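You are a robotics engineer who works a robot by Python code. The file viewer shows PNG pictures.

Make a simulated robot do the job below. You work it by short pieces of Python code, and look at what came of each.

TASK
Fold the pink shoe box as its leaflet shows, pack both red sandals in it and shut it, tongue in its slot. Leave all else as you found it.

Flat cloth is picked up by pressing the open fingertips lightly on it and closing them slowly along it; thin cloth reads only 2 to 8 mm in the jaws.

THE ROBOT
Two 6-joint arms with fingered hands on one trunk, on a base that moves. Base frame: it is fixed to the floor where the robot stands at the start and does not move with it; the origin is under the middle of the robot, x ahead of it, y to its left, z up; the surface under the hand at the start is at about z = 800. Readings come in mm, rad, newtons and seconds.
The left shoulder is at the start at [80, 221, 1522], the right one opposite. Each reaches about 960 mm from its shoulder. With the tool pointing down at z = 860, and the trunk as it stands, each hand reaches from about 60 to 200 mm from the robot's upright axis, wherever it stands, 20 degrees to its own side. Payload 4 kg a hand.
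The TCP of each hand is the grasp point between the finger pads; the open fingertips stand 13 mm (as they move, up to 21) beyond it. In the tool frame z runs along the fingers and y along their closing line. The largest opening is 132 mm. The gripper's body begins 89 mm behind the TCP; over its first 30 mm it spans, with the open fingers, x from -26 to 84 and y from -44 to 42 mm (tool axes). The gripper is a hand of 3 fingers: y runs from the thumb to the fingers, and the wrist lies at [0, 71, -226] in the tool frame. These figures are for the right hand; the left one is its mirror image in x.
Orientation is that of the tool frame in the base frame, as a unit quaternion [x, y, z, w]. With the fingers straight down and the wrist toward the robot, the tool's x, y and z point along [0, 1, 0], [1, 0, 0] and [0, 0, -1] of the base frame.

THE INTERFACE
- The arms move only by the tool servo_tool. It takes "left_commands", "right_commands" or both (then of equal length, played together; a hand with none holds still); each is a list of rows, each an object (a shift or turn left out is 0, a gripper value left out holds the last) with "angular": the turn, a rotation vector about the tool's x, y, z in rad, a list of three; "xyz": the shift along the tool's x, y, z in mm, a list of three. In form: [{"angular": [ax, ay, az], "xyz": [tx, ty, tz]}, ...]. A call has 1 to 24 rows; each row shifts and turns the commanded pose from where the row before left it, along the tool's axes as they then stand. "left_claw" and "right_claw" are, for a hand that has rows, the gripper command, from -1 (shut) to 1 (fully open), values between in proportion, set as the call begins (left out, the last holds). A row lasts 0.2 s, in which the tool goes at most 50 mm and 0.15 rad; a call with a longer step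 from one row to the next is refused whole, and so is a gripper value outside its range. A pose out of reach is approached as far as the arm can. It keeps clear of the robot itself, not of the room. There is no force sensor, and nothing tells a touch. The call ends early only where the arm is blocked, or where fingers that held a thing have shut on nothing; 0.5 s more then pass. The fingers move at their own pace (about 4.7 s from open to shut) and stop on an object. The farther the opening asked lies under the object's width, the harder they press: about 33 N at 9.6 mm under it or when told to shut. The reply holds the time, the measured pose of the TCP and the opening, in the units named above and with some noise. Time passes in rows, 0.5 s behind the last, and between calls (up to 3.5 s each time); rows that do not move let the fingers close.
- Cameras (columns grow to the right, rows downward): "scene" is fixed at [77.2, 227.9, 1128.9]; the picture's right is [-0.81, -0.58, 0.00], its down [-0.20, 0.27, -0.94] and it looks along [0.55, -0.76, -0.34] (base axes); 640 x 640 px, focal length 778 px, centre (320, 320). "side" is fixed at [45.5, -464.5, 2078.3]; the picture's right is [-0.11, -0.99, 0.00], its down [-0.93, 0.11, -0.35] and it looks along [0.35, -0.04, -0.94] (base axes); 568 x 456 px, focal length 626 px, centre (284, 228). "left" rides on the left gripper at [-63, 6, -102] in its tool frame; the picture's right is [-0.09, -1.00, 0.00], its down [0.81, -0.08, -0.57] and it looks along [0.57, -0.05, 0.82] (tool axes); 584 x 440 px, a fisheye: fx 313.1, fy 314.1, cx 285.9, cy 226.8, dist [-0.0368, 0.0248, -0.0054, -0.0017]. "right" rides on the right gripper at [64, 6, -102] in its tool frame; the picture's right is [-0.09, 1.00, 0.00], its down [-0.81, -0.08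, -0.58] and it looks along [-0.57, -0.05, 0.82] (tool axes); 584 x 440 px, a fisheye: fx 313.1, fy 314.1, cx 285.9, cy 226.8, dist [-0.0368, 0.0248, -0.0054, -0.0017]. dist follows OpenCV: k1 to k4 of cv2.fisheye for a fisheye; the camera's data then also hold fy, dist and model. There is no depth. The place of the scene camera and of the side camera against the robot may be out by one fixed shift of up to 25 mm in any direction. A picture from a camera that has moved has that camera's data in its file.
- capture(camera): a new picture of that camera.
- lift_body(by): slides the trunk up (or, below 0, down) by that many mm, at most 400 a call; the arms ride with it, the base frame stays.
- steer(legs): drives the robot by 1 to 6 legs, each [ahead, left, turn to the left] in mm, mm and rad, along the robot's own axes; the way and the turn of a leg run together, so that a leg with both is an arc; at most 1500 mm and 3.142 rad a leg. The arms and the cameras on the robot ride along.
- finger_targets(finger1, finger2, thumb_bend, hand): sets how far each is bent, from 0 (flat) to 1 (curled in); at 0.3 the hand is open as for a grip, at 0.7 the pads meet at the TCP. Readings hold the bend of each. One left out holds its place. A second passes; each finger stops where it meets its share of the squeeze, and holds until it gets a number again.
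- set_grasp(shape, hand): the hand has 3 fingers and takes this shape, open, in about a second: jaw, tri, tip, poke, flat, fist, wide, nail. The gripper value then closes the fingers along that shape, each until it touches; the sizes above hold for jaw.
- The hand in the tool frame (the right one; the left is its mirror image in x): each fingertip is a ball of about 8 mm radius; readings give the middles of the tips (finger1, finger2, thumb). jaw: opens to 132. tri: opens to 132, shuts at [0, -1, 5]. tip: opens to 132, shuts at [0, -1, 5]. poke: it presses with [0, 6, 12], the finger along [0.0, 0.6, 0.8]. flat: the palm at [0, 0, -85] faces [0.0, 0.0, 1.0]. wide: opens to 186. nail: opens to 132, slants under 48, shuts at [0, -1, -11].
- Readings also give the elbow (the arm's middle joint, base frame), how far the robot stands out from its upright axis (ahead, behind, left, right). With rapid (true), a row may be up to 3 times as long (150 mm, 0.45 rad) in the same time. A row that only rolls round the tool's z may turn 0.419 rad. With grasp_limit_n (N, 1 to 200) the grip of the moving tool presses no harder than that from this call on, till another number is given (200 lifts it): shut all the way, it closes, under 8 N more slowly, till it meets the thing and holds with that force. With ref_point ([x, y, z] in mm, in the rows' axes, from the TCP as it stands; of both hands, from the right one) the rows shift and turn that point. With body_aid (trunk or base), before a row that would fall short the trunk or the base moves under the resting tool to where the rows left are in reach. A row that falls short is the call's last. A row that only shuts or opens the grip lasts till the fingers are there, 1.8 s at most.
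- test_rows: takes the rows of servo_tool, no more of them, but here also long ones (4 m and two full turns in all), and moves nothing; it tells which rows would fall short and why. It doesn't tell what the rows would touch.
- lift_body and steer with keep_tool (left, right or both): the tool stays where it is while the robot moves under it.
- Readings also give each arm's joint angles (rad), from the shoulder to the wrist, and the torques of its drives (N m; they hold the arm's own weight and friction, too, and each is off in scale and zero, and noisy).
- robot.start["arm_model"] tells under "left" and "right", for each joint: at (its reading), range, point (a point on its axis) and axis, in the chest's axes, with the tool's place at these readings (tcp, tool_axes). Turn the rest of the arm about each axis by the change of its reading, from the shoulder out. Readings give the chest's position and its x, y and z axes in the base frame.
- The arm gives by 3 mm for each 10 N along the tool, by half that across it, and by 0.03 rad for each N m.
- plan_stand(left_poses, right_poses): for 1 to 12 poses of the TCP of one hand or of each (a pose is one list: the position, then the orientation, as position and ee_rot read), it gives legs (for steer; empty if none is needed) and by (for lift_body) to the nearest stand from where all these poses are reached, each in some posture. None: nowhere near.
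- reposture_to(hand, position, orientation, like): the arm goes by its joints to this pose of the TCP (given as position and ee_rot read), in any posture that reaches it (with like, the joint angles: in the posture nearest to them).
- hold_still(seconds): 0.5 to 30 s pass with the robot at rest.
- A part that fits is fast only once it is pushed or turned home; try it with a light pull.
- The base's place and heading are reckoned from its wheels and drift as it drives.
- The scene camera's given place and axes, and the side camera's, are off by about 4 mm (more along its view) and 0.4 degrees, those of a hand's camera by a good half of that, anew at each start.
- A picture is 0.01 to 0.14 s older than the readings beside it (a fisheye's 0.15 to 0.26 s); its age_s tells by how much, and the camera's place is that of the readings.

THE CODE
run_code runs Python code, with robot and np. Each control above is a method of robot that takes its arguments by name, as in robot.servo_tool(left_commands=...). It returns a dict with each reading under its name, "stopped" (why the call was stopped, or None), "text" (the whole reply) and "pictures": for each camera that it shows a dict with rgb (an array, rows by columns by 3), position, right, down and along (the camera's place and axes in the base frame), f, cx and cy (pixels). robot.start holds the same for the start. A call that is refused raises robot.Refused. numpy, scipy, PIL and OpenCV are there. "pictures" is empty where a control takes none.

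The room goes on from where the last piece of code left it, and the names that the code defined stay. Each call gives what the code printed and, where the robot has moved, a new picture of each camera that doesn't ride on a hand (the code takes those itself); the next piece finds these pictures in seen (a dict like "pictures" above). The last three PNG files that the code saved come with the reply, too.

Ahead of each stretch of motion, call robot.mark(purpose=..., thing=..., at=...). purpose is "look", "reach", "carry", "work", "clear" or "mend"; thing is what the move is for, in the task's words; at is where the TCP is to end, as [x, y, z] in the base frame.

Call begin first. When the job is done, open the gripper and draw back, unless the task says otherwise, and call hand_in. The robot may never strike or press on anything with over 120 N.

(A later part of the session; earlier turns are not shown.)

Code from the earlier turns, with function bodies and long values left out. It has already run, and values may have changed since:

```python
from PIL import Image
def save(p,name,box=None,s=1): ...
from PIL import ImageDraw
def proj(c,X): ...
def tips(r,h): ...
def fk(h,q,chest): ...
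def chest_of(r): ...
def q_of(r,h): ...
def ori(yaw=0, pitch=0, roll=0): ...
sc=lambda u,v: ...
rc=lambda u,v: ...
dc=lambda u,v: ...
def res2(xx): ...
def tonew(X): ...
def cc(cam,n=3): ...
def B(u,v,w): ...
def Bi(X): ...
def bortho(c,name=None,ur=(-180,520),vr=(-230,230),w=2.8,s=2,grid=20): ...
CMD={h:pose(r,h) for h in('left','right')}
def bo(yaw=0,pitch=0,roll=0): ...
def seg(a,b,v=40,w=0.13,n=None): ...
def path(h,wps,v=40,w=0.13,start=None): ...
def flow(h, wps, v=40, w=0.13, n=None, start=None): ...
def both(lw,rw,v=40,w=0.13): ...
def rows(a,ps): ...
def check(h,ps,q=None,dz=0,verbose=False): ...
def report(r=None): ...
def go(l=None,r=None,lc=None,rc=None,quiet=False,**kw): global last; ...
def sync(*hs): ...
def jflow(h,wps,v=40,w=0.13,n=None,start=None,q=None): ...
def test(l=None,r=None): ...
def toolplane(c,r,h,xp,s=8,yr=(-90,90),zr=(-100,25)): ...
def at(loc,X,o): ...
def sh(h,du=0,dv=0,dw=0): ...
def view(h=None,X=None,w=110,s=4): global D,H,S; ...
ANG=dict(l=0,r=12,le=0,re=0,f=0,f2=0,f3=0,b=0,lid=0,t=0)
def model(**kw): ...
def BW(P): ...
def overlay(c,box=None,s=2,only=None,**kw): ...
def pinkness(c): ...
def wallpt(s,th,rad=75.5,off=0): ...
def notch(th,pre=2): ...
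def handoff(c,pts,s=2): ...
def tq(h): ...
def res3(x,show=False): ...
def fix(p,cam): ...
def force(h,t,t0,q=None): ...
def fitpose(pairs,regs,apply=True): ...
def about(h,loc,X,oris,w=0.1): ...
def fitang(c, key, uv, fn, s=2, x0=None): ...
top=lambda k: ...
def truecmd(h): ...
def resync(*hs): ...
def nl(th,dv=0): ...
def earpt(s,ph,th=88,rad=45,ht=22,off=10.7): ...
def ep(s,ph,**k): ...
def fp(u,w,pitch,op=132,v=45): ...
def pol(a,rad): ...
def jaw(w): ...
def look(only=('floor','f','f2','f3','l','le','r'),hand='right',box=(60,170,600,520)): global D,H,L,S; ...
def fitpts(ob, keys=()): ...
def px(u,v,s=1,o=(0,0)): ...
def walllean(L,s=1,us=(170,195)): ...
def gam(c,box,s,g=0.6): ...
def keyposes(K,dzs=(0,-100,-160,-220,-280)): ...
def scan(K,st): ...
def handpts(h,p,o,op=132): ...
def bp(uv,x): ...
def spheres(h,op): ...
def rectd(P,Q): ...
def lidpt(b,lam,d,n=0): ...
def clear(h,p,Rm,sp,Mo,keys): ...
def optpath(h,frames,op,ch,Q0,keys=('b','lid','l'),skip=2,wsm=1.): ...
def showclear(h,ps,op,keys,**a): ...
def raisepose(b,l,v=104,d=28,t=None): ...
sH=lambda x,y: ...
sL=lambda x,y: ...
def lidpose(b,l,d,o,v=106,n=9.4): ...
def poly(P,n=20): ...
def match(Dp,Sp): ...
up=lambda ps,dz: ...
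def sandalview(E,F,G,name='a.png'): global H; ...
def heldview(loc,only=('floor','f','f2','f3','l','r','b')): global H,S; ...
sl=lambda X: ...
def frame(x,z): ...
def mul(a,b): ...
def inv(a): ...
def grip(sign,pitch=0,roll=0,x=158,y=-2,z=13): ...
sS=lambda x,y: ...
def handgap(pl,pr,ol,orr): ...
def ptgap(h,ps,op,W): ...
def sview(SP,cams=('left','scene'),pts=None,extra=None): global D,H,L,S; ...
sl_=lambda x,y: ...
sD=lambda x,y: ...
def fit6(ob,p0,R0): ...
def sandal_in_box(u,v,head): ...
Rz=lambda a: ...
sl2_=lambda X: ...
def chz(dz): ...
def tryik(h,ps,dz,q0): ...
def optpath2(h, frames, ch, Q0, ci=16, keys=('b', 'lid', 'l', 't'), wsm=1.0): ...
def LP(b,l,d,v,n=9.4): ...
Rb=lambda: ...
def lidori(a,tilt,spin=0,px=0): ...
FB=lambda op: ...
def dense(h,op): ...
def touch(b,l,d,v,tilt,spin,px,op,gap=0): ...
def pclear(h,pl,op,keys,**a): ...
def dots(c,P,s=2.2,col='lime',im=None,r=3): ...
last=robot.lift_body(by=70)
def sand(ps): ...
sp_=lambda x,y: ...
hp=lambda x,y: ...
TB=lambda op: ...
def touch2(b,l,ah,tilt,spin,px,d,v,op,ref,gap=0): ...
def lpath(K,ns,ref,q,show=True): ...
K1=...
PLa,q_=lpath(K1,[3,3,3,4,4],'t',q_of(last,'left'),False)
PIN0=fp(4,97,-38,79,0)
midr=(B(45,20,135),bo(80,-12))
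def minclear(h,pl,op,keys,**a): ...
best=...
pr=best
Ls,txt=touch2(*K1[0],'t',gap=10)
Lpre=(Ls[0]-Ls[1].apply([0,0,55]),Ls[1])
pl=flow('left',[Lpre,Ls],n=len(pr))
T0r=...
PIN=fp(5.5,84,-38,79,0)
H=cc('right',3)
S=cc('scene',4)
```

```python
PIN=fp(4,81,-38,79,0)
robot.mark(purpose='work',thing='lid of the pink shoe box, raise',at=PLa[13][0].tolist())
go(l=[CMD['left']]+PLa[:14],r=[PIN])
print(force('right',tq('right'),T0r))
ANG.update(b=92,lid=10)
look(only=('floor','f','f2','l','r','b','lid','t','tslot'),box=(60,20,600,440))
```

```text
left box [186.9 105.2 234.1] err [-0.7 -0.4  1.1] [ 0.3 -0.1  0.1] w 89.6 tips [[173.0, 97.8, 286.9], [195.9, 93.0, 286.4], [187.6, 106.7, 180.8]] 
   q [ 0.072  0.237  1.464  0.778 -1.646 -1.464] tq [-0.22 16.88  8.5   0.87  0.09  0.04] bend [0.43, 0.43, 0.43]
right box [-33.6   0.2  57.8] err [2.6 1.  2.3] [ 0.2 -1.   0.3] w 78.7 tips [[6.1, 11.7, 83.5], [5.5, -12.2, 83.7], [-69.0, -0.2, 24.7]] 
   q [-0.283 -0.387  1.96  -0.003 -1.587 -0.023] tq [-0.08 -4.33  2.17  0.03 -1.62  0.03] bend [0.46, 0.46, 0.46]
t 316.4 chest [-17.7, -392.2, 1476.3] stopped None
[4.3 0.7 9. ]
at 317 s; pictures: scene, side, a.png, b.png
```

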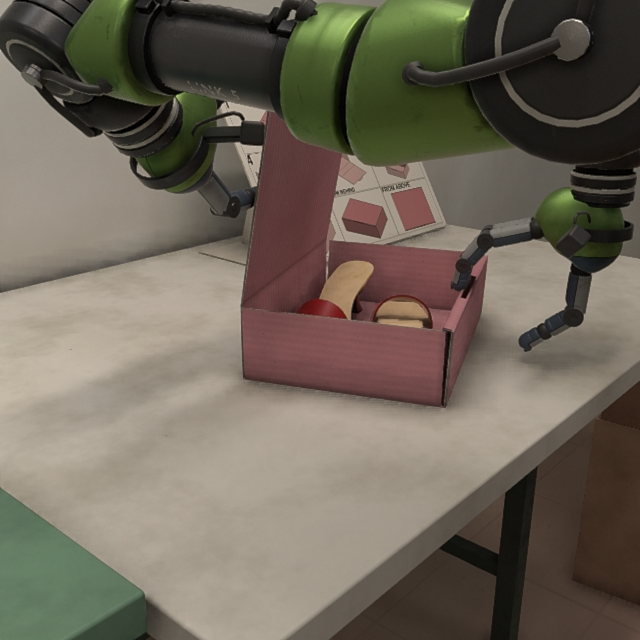

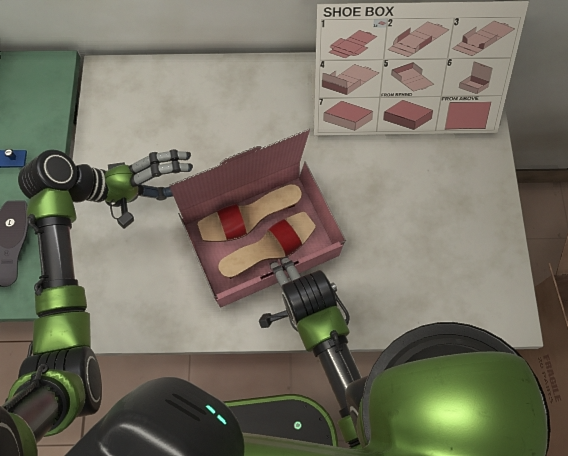

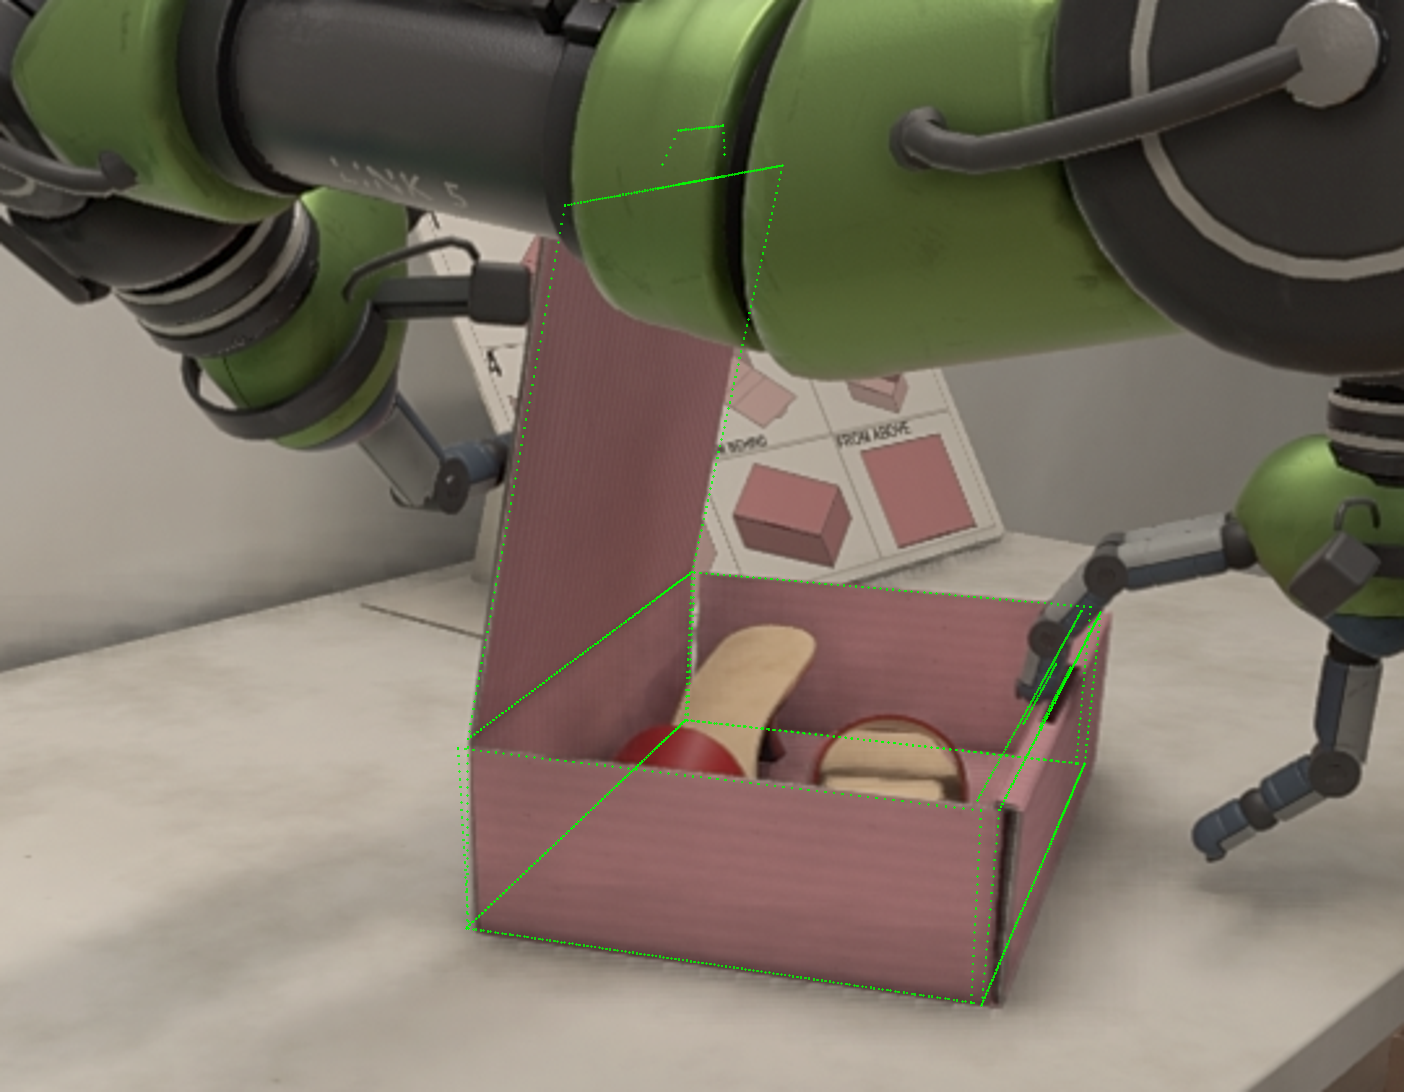

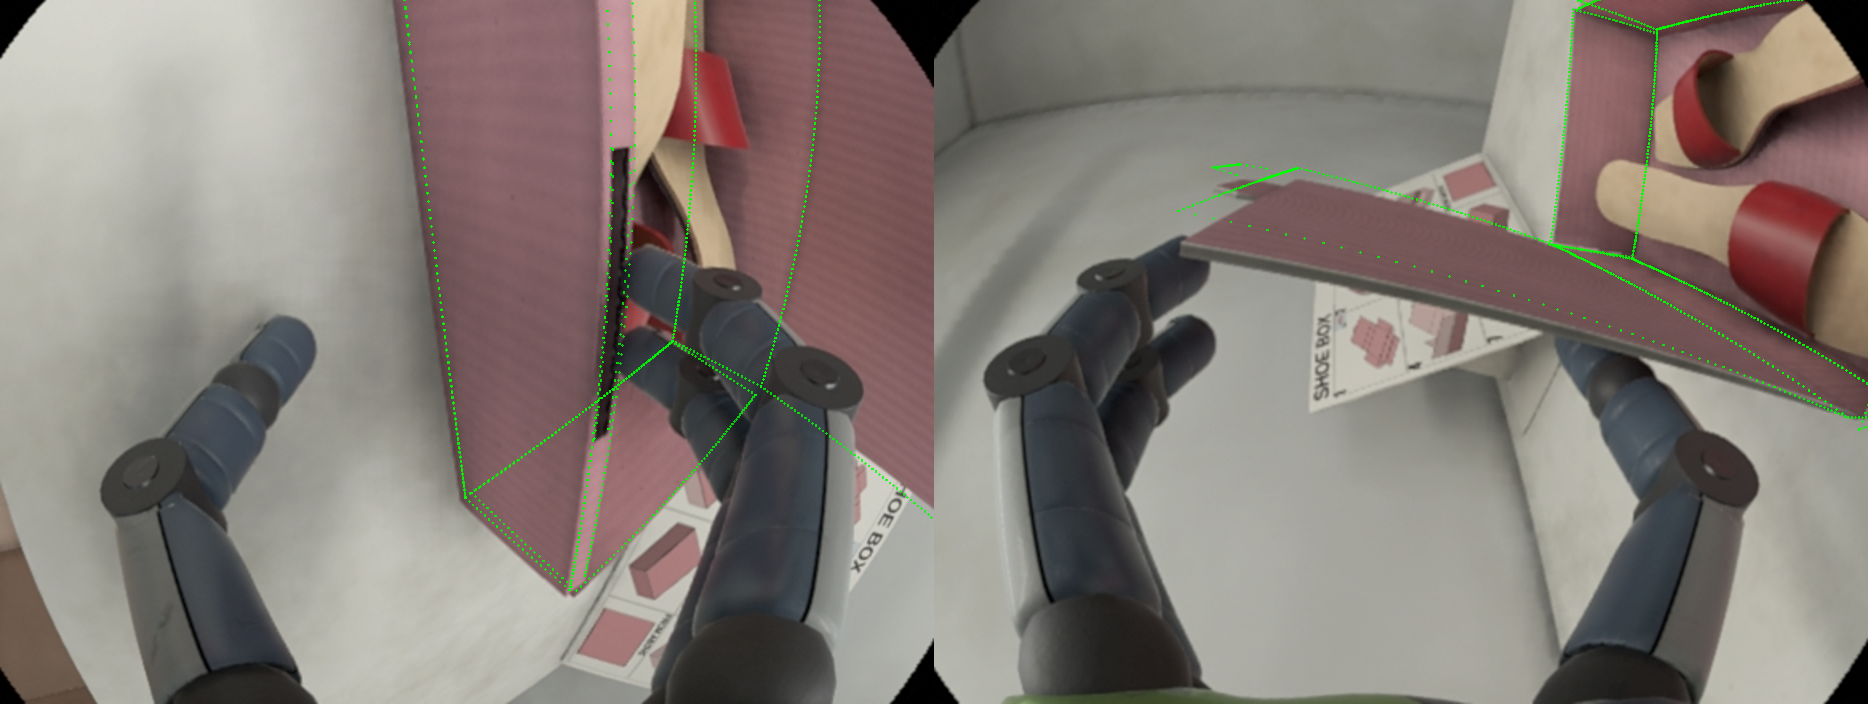

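```python
S=cc('scene',5);H=cc('right',3);L=cc('left',2)
s2_=lambda x,y:np.array([60+x/2.6-.5,20+y/2.6-.5])
fitpts([(S,s2_(478,931),(201,137,1.4)),(S,s2_(473,746),lambda M:M['l'][2]),(S,s2_(996,1004),(0,138,1.4)),(S,s2_(701,573),lambda M:M['r'][2]),
 (L,hp(1181-934,247),lambda M:M['lid'][1]),(L,hp(1298-934,179),lambda M:M['lid'][2]),(H,hp(463,497),(0,-138,1.4)),(H,hp(620,148),(5.5,42.5,78)),(H,hp(601,438),(5.5,-42.5,78))],keys=('b','lid','l','r'))
report()
save(np.hstack([gam(S,(430,230,560,350),7,.7),gam(H,(320,110,480,278),5,.7)]),'a.png')
save(np.hstack([gam(S,(220,280,290,400),7,.7),gam(S,(300,220,370,340),7,.7)]),'b.png')
```

```text
[ 398.37 -513.47   31.01   82.35   20.08   89.37   81.19] res [ 0.1  0.5  0.7  0.8  0.8  1.6  0.   0.2 -0.  -0.1  0.1  0.5 -1.5  2.6  1.6  0.3  1.3 -1.1]
left box [192.5 103.2 234.1] err [-0.7 -0.4  1.1] [ 0.3 -0.1  0.1] w 89.6 tips [[178.5, 95.8, 286.9], [201.4, 90.9, 286.4], [193.2, 104.6, 180.8]] 
   q [ 0.072  0.237  1.464  0.778 -1.646 -1.464] tq [-0.22 16.88  8.5   0.87  0.09  0.04] bend [0.43, 0.43, 0.43]
right box [-29.    0.2  57.8] err [2.6 1.  2.3] [ 0.2 -1.   0.3] w 78.7 tips [[10.9, 11.4, 83.5], [10.1, -12.5, 83.7], [-64.4, 0.1, 24.7]] 
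   q [-0.283 -0.387  1.96  -0.003 -1.587 -0.023] tq [-0.08 -4.33  2.17  0.03 -1.62  0.03] bend [0.46, 0.46, 0.46]
t 316.4 chest [-17.7, -392.2, 1476.3] stopped None
at 317 s; pictures: a.png, b.png
```

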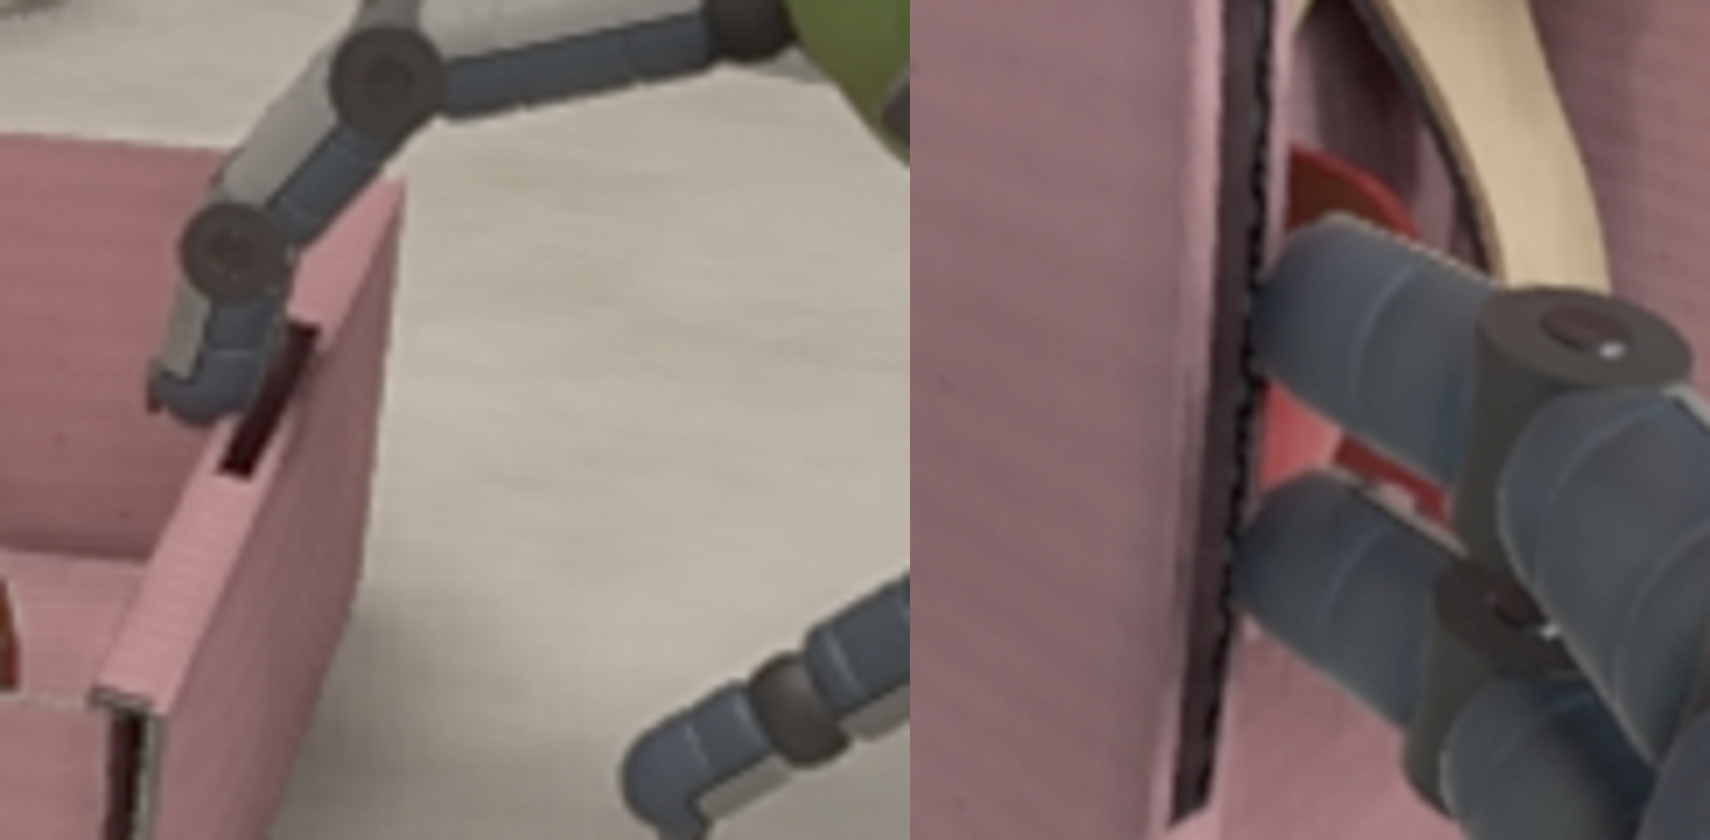

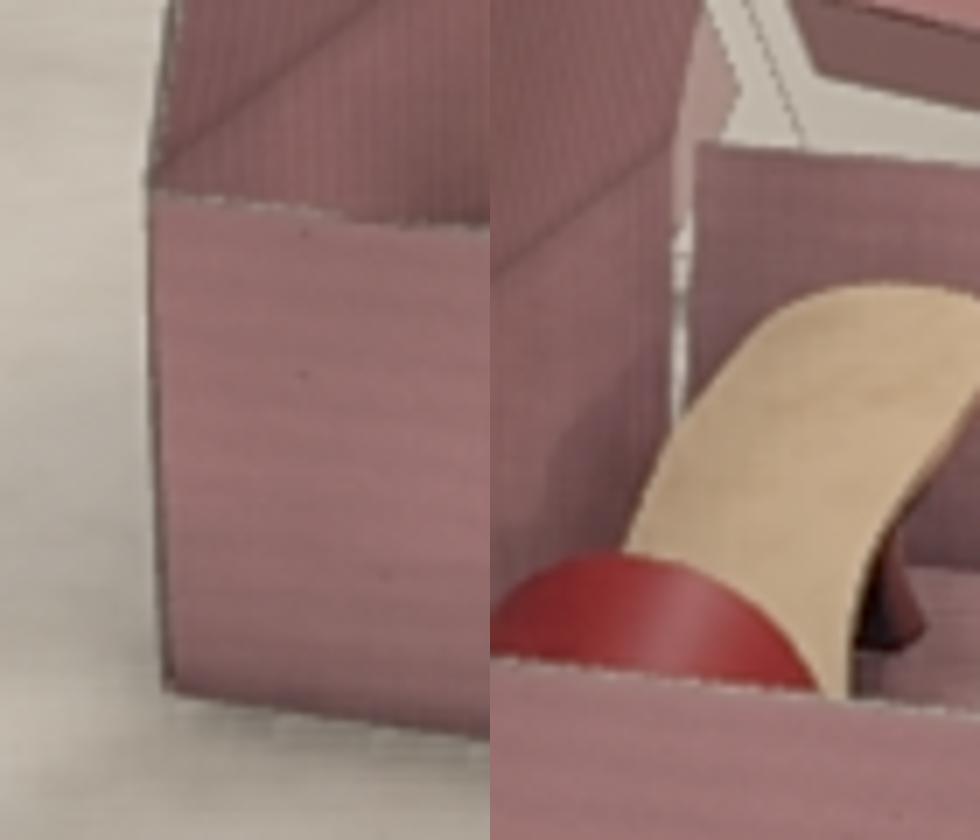

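```python
def zoom(c,box,s,only=('f','f2','tslot','lid','t'),hands=('right',),g=.7,**kw):
    im=Image.fromarray(overlay(c,box,s,only=only,**kw));d=ImageDraw.Draw(im)
    for h in hands:
        for X in tips(last,h):
            uv=(proj(c,X)-box[:2]+.5)*s;r=np.linalg.norm(proj(c,X+8*np.array(c['right']))-proj(c,X))*s
            d.ellipse([uv[0]-r,uv[1]-r,uv[0]+r,uv[1]+r],outline='yellow')
    return np.array(im)
ANG.update(b=89,lid=10,l=87)
save(np.hstack([zoom(S,(430,230,560,350),7),zoom(H,(320,80,480,290),4)]),'a.png')
```

```text
at 317 s; pictures: a.png
```

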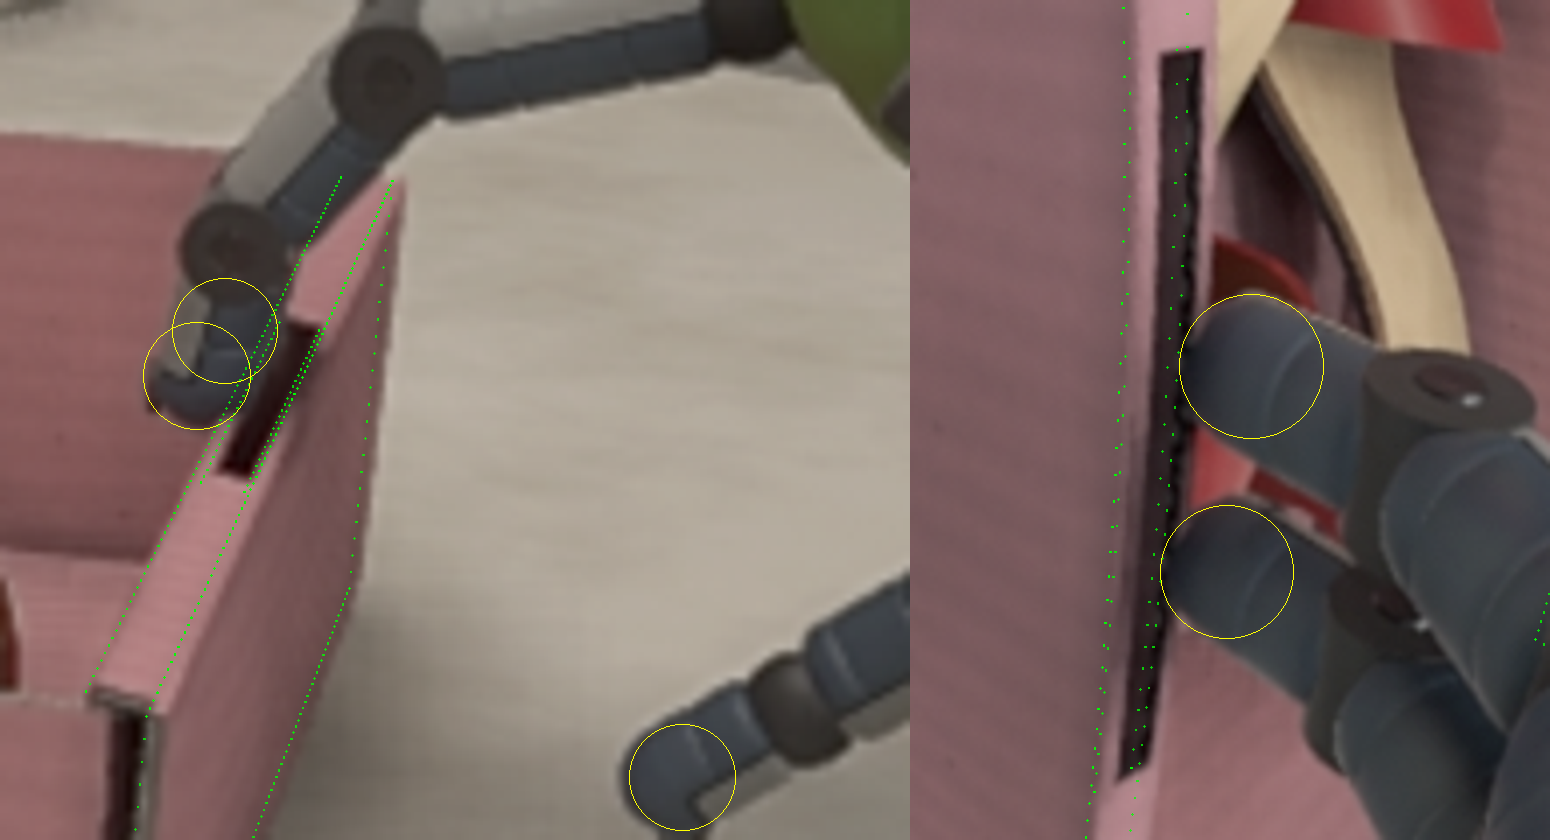

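```python
PLa,q_=lpath(K1,[3,3,3,4,4],'t',q_of(last,'left'),False)
PIN=fp(-1,82,-38,79,0)
robot.mark(purpose='mend',thing='hold on the rim of the pink shoe box',at=PIN[0].tolist())
c0=CMD['right']
go(l=[PLa[12],PLa[11],PLa[10],PLa[9],PLa[8],PLa[8]],r=[c0]*4+[fp(9,91,-38,79,0),fp(0,91,-38,79,0),fp(0,87,-38,79,0),fp(-.5,84.5,-38,79,0),PIN])
print(force('right',tq('right'),T0r))
S=cc('scene',4);H=cc('right',3)
save(np.hstack([zoom(S,(430,230,560,350),7),zoom(H,(320,80,480,290),4)]),'a.png')
```

```text
left box [277.6 111.5 250.1] err [ 1.4 -0.   0. ] [ 0.2  0.1 -0. ] w 89.7 tips [[273.9, 103.2, 304.4], [296.6, 108.2, 301.0], [271.7, 108.8, 197.2]] 
   q [ 0.099  0.223  1.489  0.796 -1.433 -1.086] tq [ 0.42 16.89  8.93  1.16  0.63 -0.01] bend [0.43, 0.43, 0.43]
right box [-41.6  -0.7  55.7] err [ 0.  -0.7 -0.8] [-0.1 -0.2  0.3] w 78.3 tips [[-1.4, 10.9, 80.8], [-2.0, -13.0, 81.1], [-77.4, -1.1, 23.2]] 
   q [-0.279 -0.414  1.976 -0.003 -1.592 -0.035] tq [-0.07 -0.4   6.86  0.01  0.3   0.14] bend [0.47, 0.47, 0.46]
t 318.9 chest [-17.7, -392.6, 1476.2] stopped None
[ 0.6 -0.2  0.7]
at 319 s; pictures: scene, side, a.png
```

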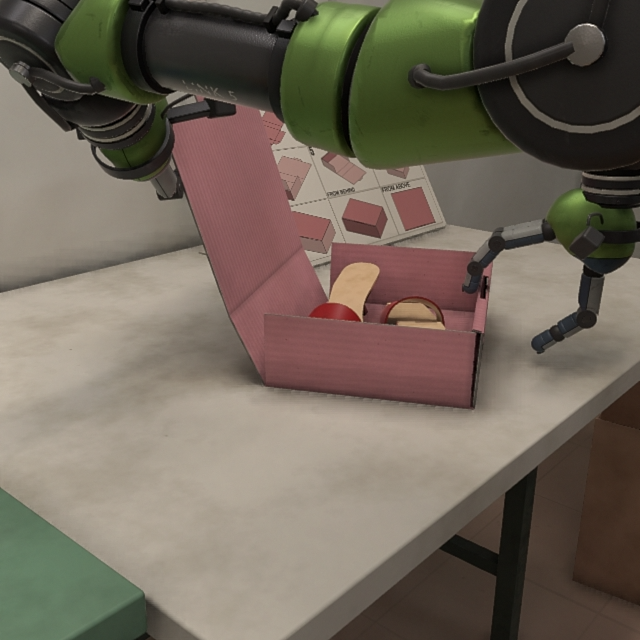

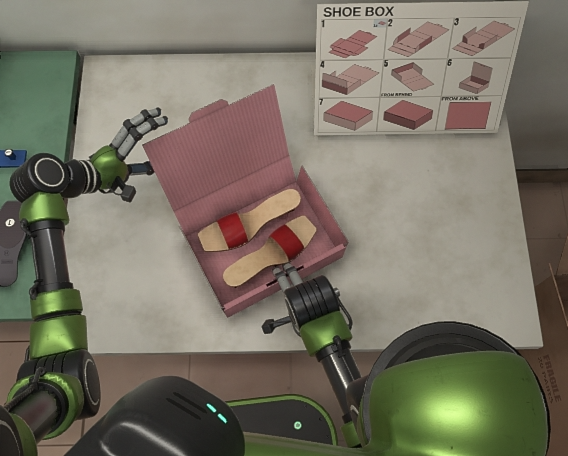

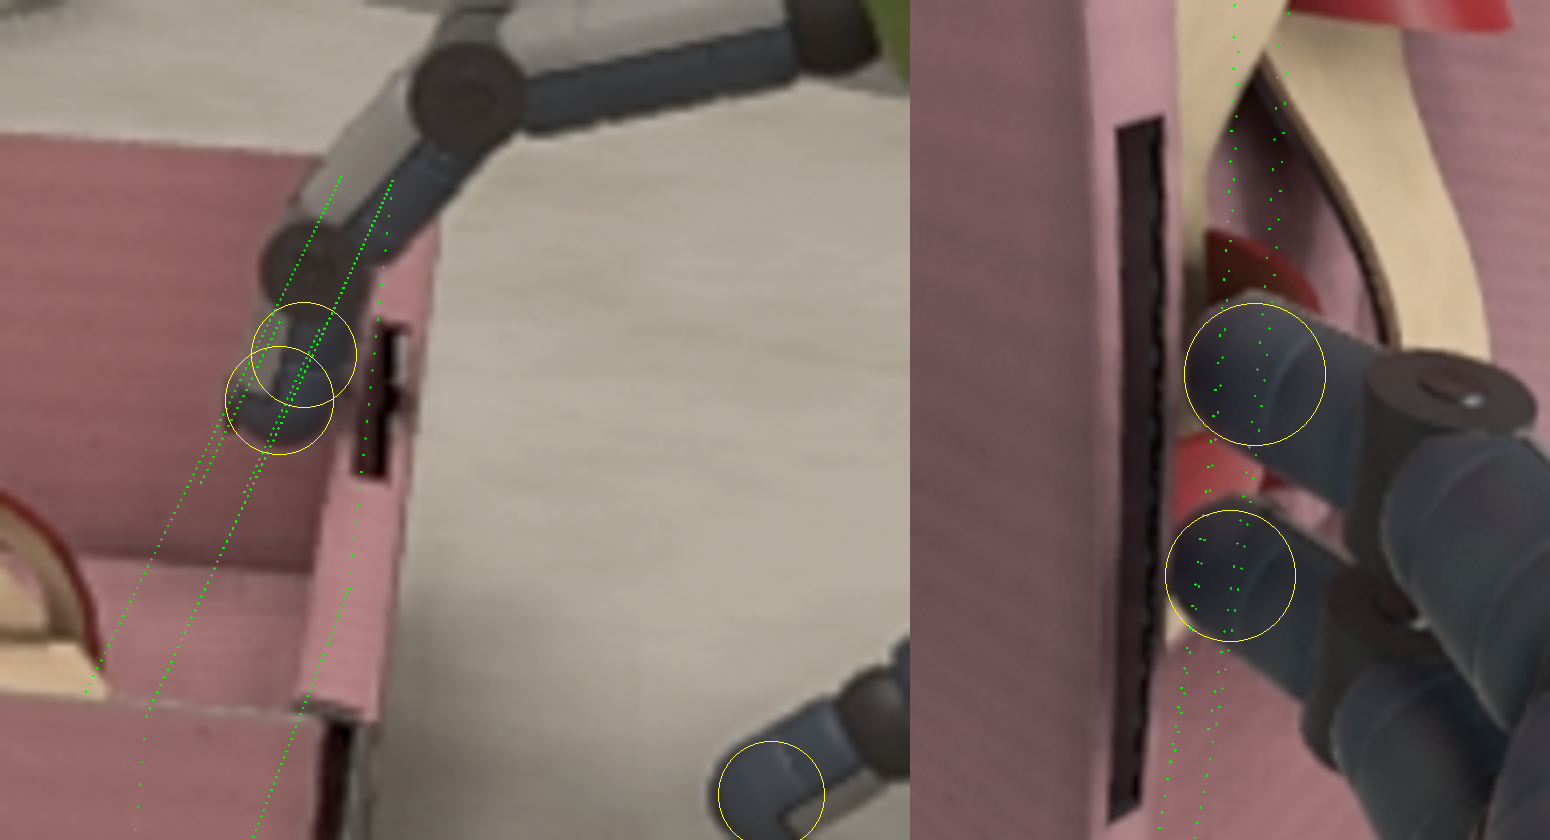

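```python
S=cc('scene',5);H=cc('right',3);L=cc('left',3);D=cc('side',3)
save(gam(S,(160,80,560,430),3.5,.7),'a.png');save(np.hstack([gam(H,(0,0,584,440),1.6,.8),gam(L,(0,0,584,440),1.6,.8)]),'b.png');save(gam(D,(120,60,370,340),4,.8),'c.png')
```

```text
at 319 s; pictures: a.png, b.png, c.png
```

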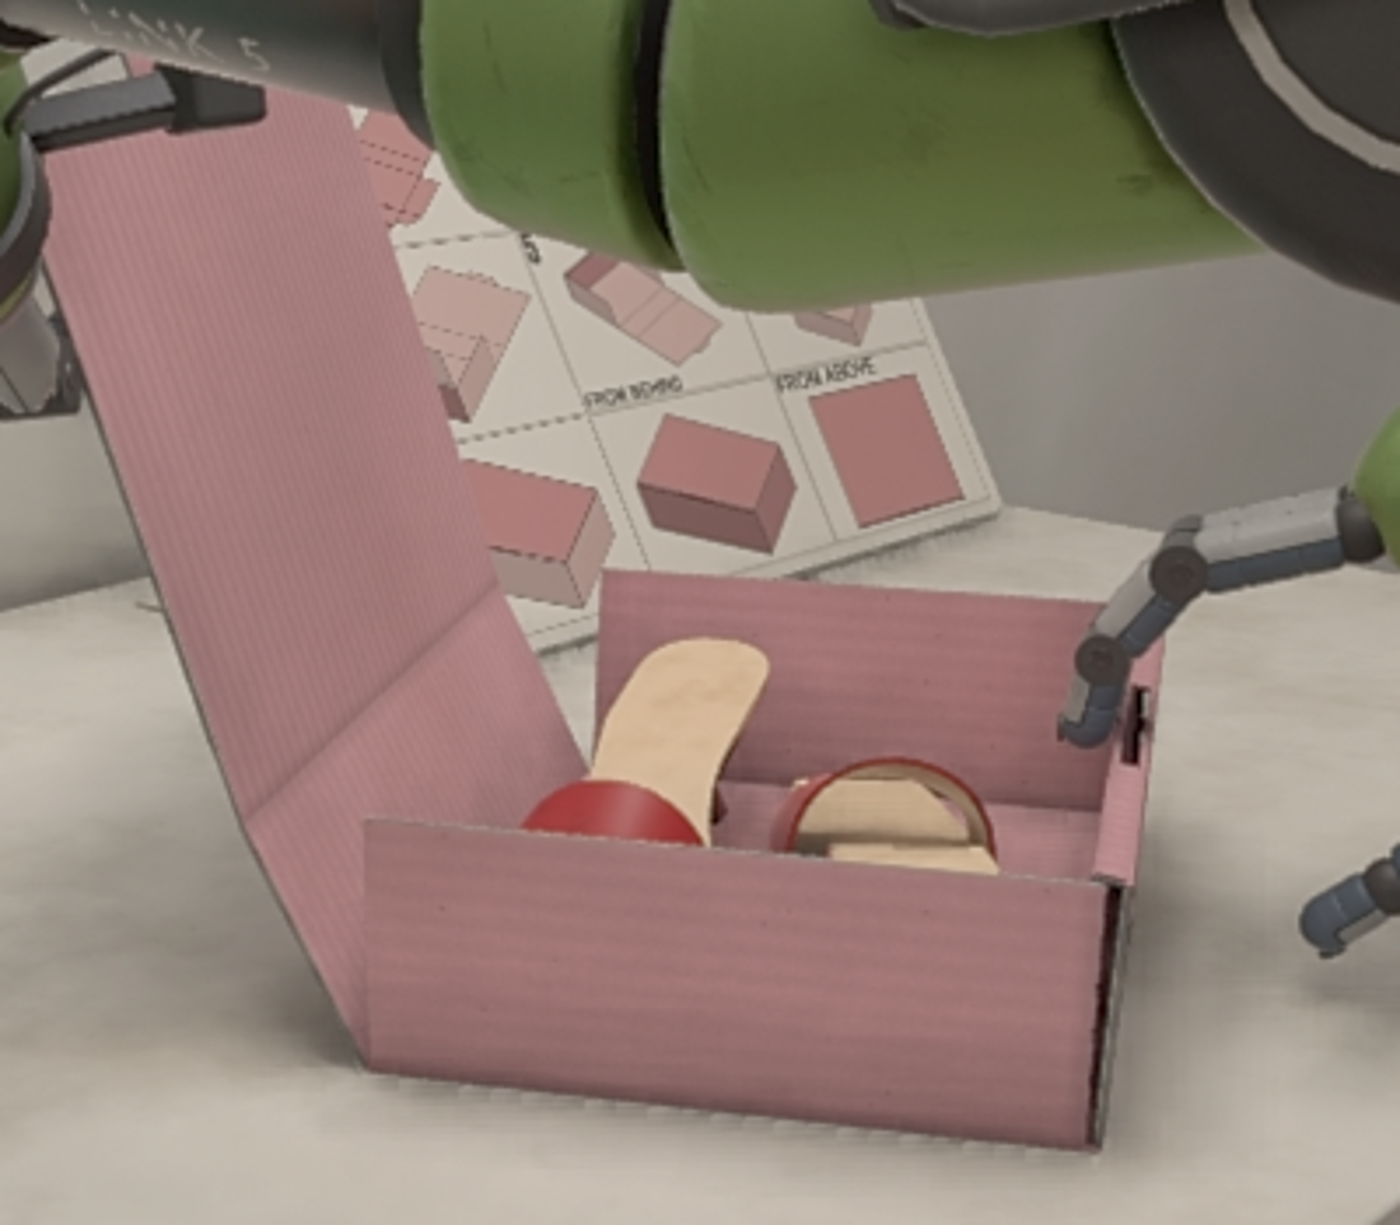

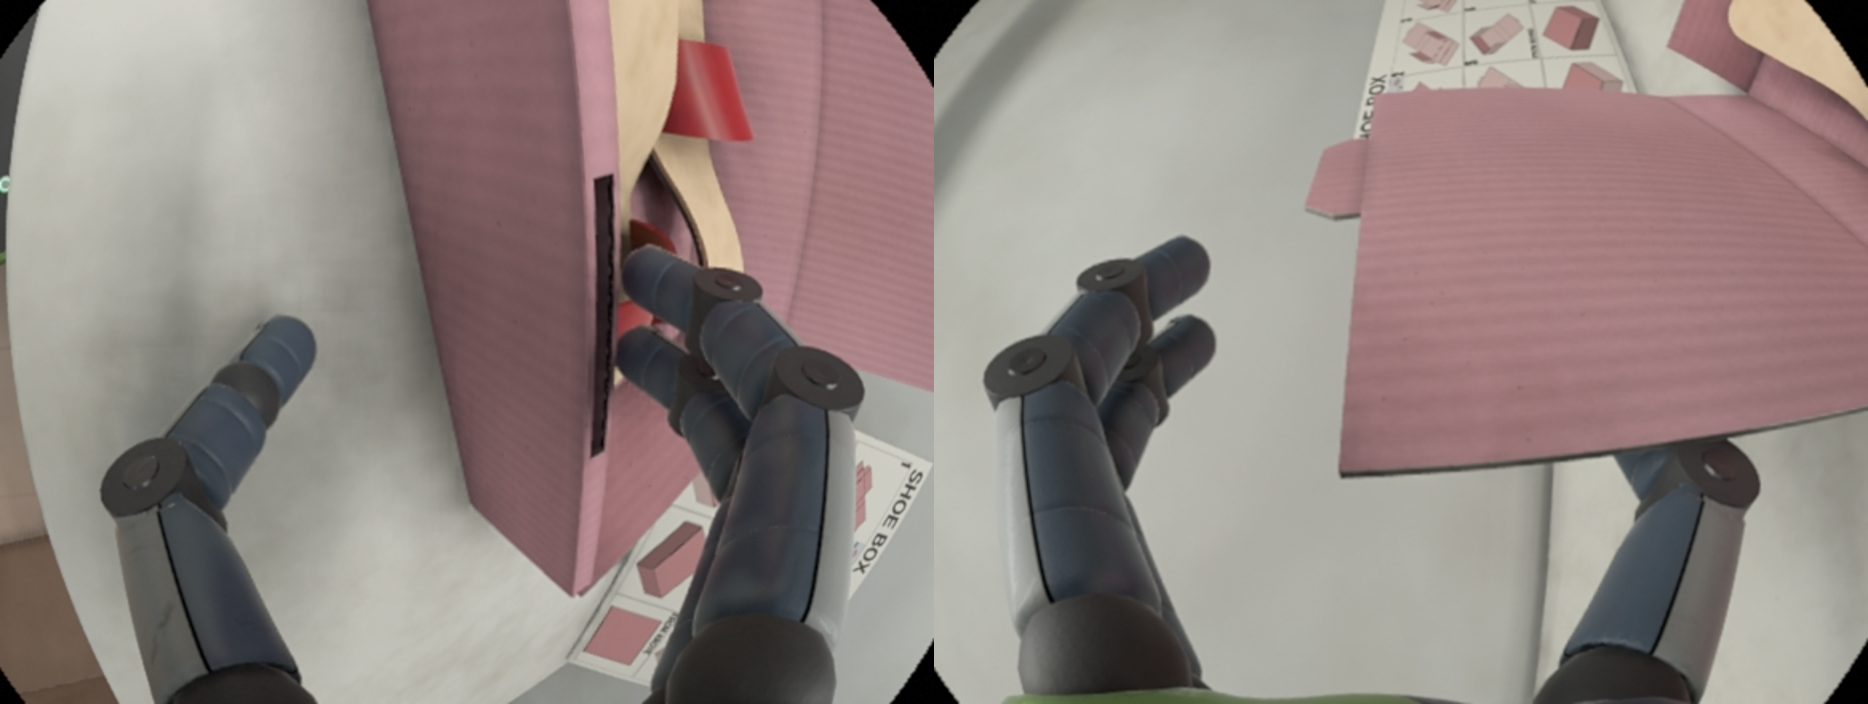

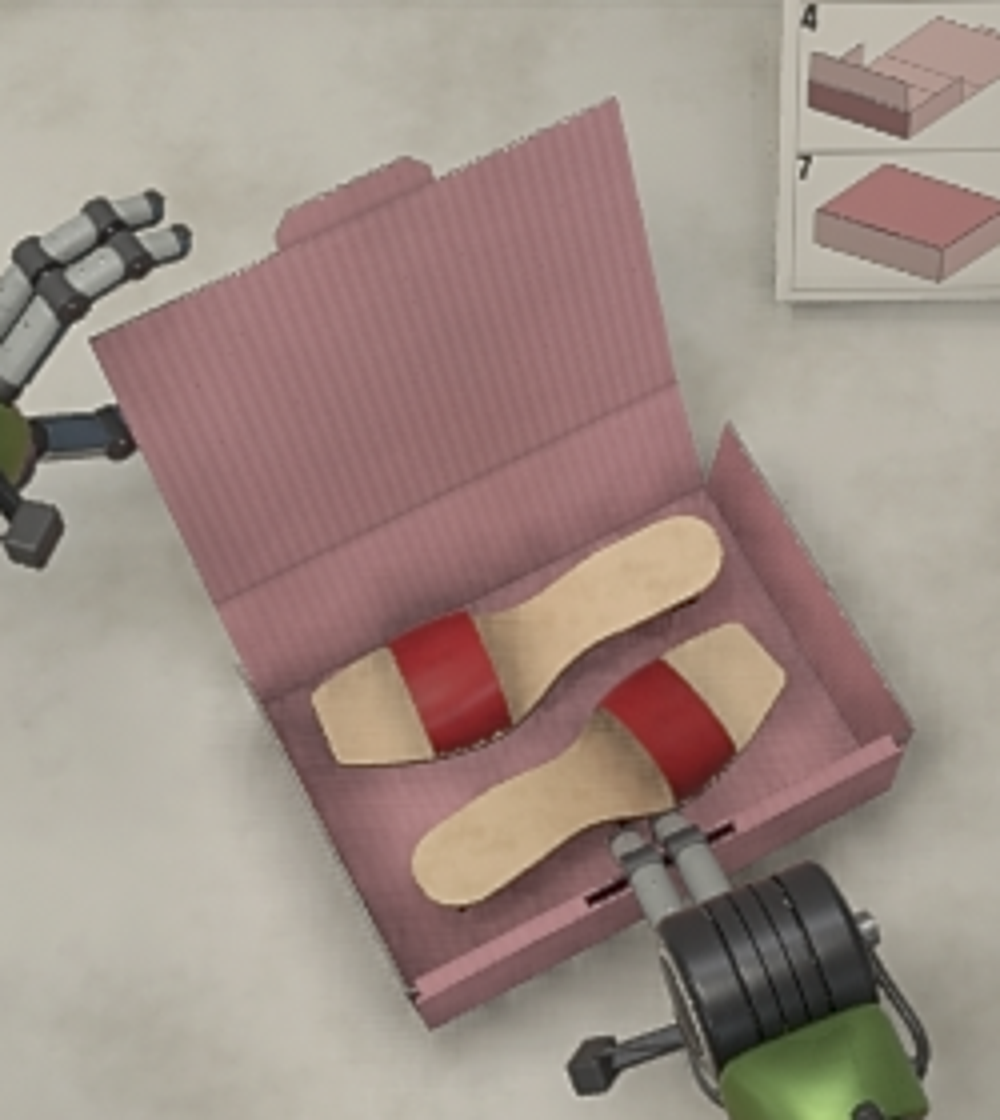

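```python
sa=lambda x,y:np.array([160+x/3.5-.5,80+y/3.5-.5]);da=lambda x,y:np.array([120+x/4-.5,60+y/4-.5])
top=np.array([0,0,1.5]);sl=lambda M:(M['tslot'][0]+M['tslot'][1])/2+top;sr=lambda M:(M['tslot'][2]+M['tslot'][3])/2+top
ANG.update(b=62,lid=7)
fitpts([(S,sa(369,1068),(201,137,1.4)),(S,sa(366,820),lambda M:M['l'][2]),(S,sa(1097,1147),(0,138,1.4)),(S,sa(604,571),lambda M:M['r'][2]),(S,sa(247,828),lambda M:M['b'][1]),(S,sa(497,581),lambda M:M['b'][2]),
 (S,sa(1131,764),sl),(S,sa(1143,688),sr),
 (L,hp(1341-934,474),lambda M:M['lid'][1]),(L,hp(1377-934,95),lambda M:M['lid'][2]),(L,hp(1669-934,46),lambda M:M['r'][2]),(H,hp(472,503),(-1.3,-138,1)),(H,hp(603,176),sl),(H,hp(598,455),sr),
 (D,da(91,340),lambda M:M['lid'][1]),(D,da(616,96),lambda M:M['lid'][2]),(D,da(588,901),sl),(D,da(734,828),sr),(D,da(431,1029),(-1.3,138,1))],keys=('b','lid','l','r','f'))
report()
save(np.hstack([zoom(S,(430,230,560,350),7),zoom(H,(320,80,480,290),4)]),'a.png')
```

```text
[ 382.62 -522.3    37.79   62.05    9.13   88.12   86.23   88.75] res [ 0.5  1.   0.3  0.3  0.4  2.4 -0.4  0.4 -1.7  0.5  0.8  1.9 -0.1  1.   0.2 -0.8 -2.6  0.6 -1.3  0.8 -0.1 -0.8 -1.7  0.7  1.8  0.4  0.2  2.   0.2 -0.7  1.
 -0.  -0.2  0.9  1.  -0.3 -0.2  1.3]
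left box [302.4  94.8 250.1] err [ 1.4 -0.   0. ] [ 0.2  0.1 -0. ] w 89.7 tips [[298.2, 86.8, 304.4], [321.1, 90.3, 301.0], [296.4, 92.6, 197.2]] 
   q [ 0.099  0.223  1.489  0.796 -1.433 -1.086] tq [ 0.42 16.89  8.93  1.16  0.63 -0.01] bend [0.43, 0.43, 0.43]
right box [-23.6   4.5  55.7] err [ 0.  -0.7 -0.8] [-0.1 -0.2  0.3] w 78.3 tips [[17.2, 13.3, 80.8], [15.0, -10.5, 81.1], [-59.4, 6.5, 23.2]] 
   q [-0.279 -0.414  1.976 -0.003 -1.592 -0.035] tq [-0.07 -0.4   6.86  0.01  0.3   0.14] bend [0.47, 0.47, 0.46]
t 318.9 chest [-17.7, -392.6, 1476.2] stopped None
at 319 s; pictures: a.png
```

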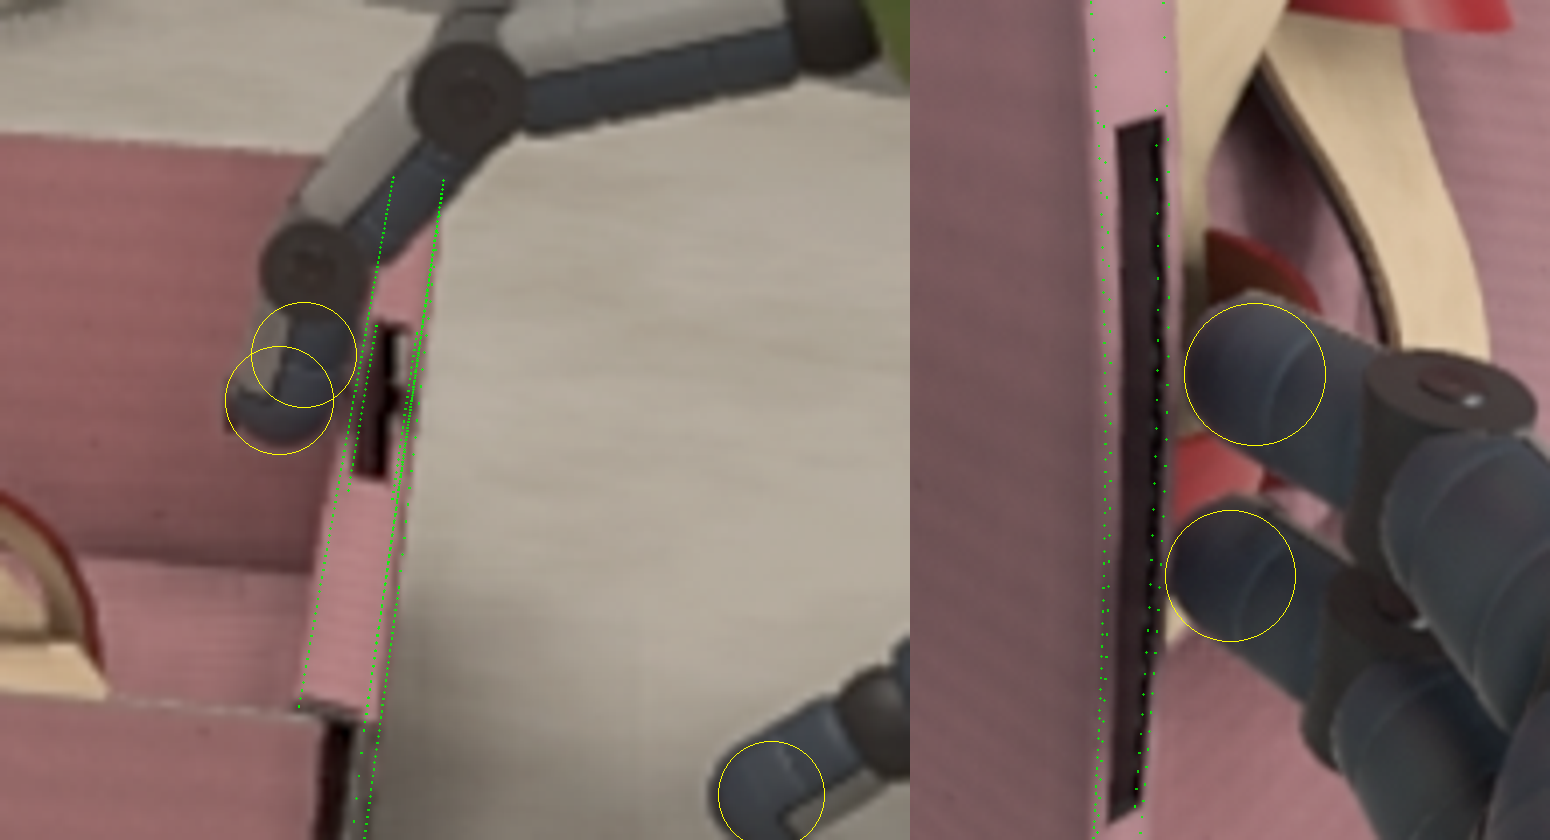

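```python
PIN=fp(-.5,80.5,-38,79,0)
robot.mark(purpose='mend',thing='hold on the rim of the pink shoe box',at=PIN[0].tolist())
go(r=[fp(16,93,-38,79,1),fp(2,93,-38,79,0),fp(.5,87,-38,79,0),fp(0,83.5,-38,79,0),PIN])
print(force('right',tq('right'),T0r))
S=cc('scene',4);H=cc('right',3)
save(np.hstack([zoom(S,(430,230,560,350),7),zoom(H,(320,80,480,290),4)]),'a.png')
```

```text
left box [302.   94.9 250.2] err [ 1.  -0.1  0.1] [ 0. -0.  0.] w 89.8 tips [[297.8, 87.0, 304.5], [320.7, 90.5, 301.2], [296.0, 92.5, 197.3]] 
   q [ 0.099  0.225  1.485  0.796 -1.431 -1.087] tq [ 0.14 17.87  7.97  0.91  0.49  0.06] bend [0.43, 0.43, 0.43]
right box [-41.2  -1.6  56.6] err [ 0.3 -1.6  1.6] [ 0.2 -0.7  0.1] w 81.0 tips [[0.8, 10.7, 84.0], [-0.5, -13.3, 84.3], [-76.8, -1.9, 23.7]] 
   q [-0.213 -0.461  2.005 -0.005 -1.566 -0.169] tq [ 1.   -2.44  4.42 -0.2  -0.12  0.21] bend [0.45, 0.45, 0.46]
t 320.4 chest [-18.5, -393.7, 1476.5] stopped None
[0.5 1.3 6.2]
at 321 s; pictures: scene, side, a.png
```

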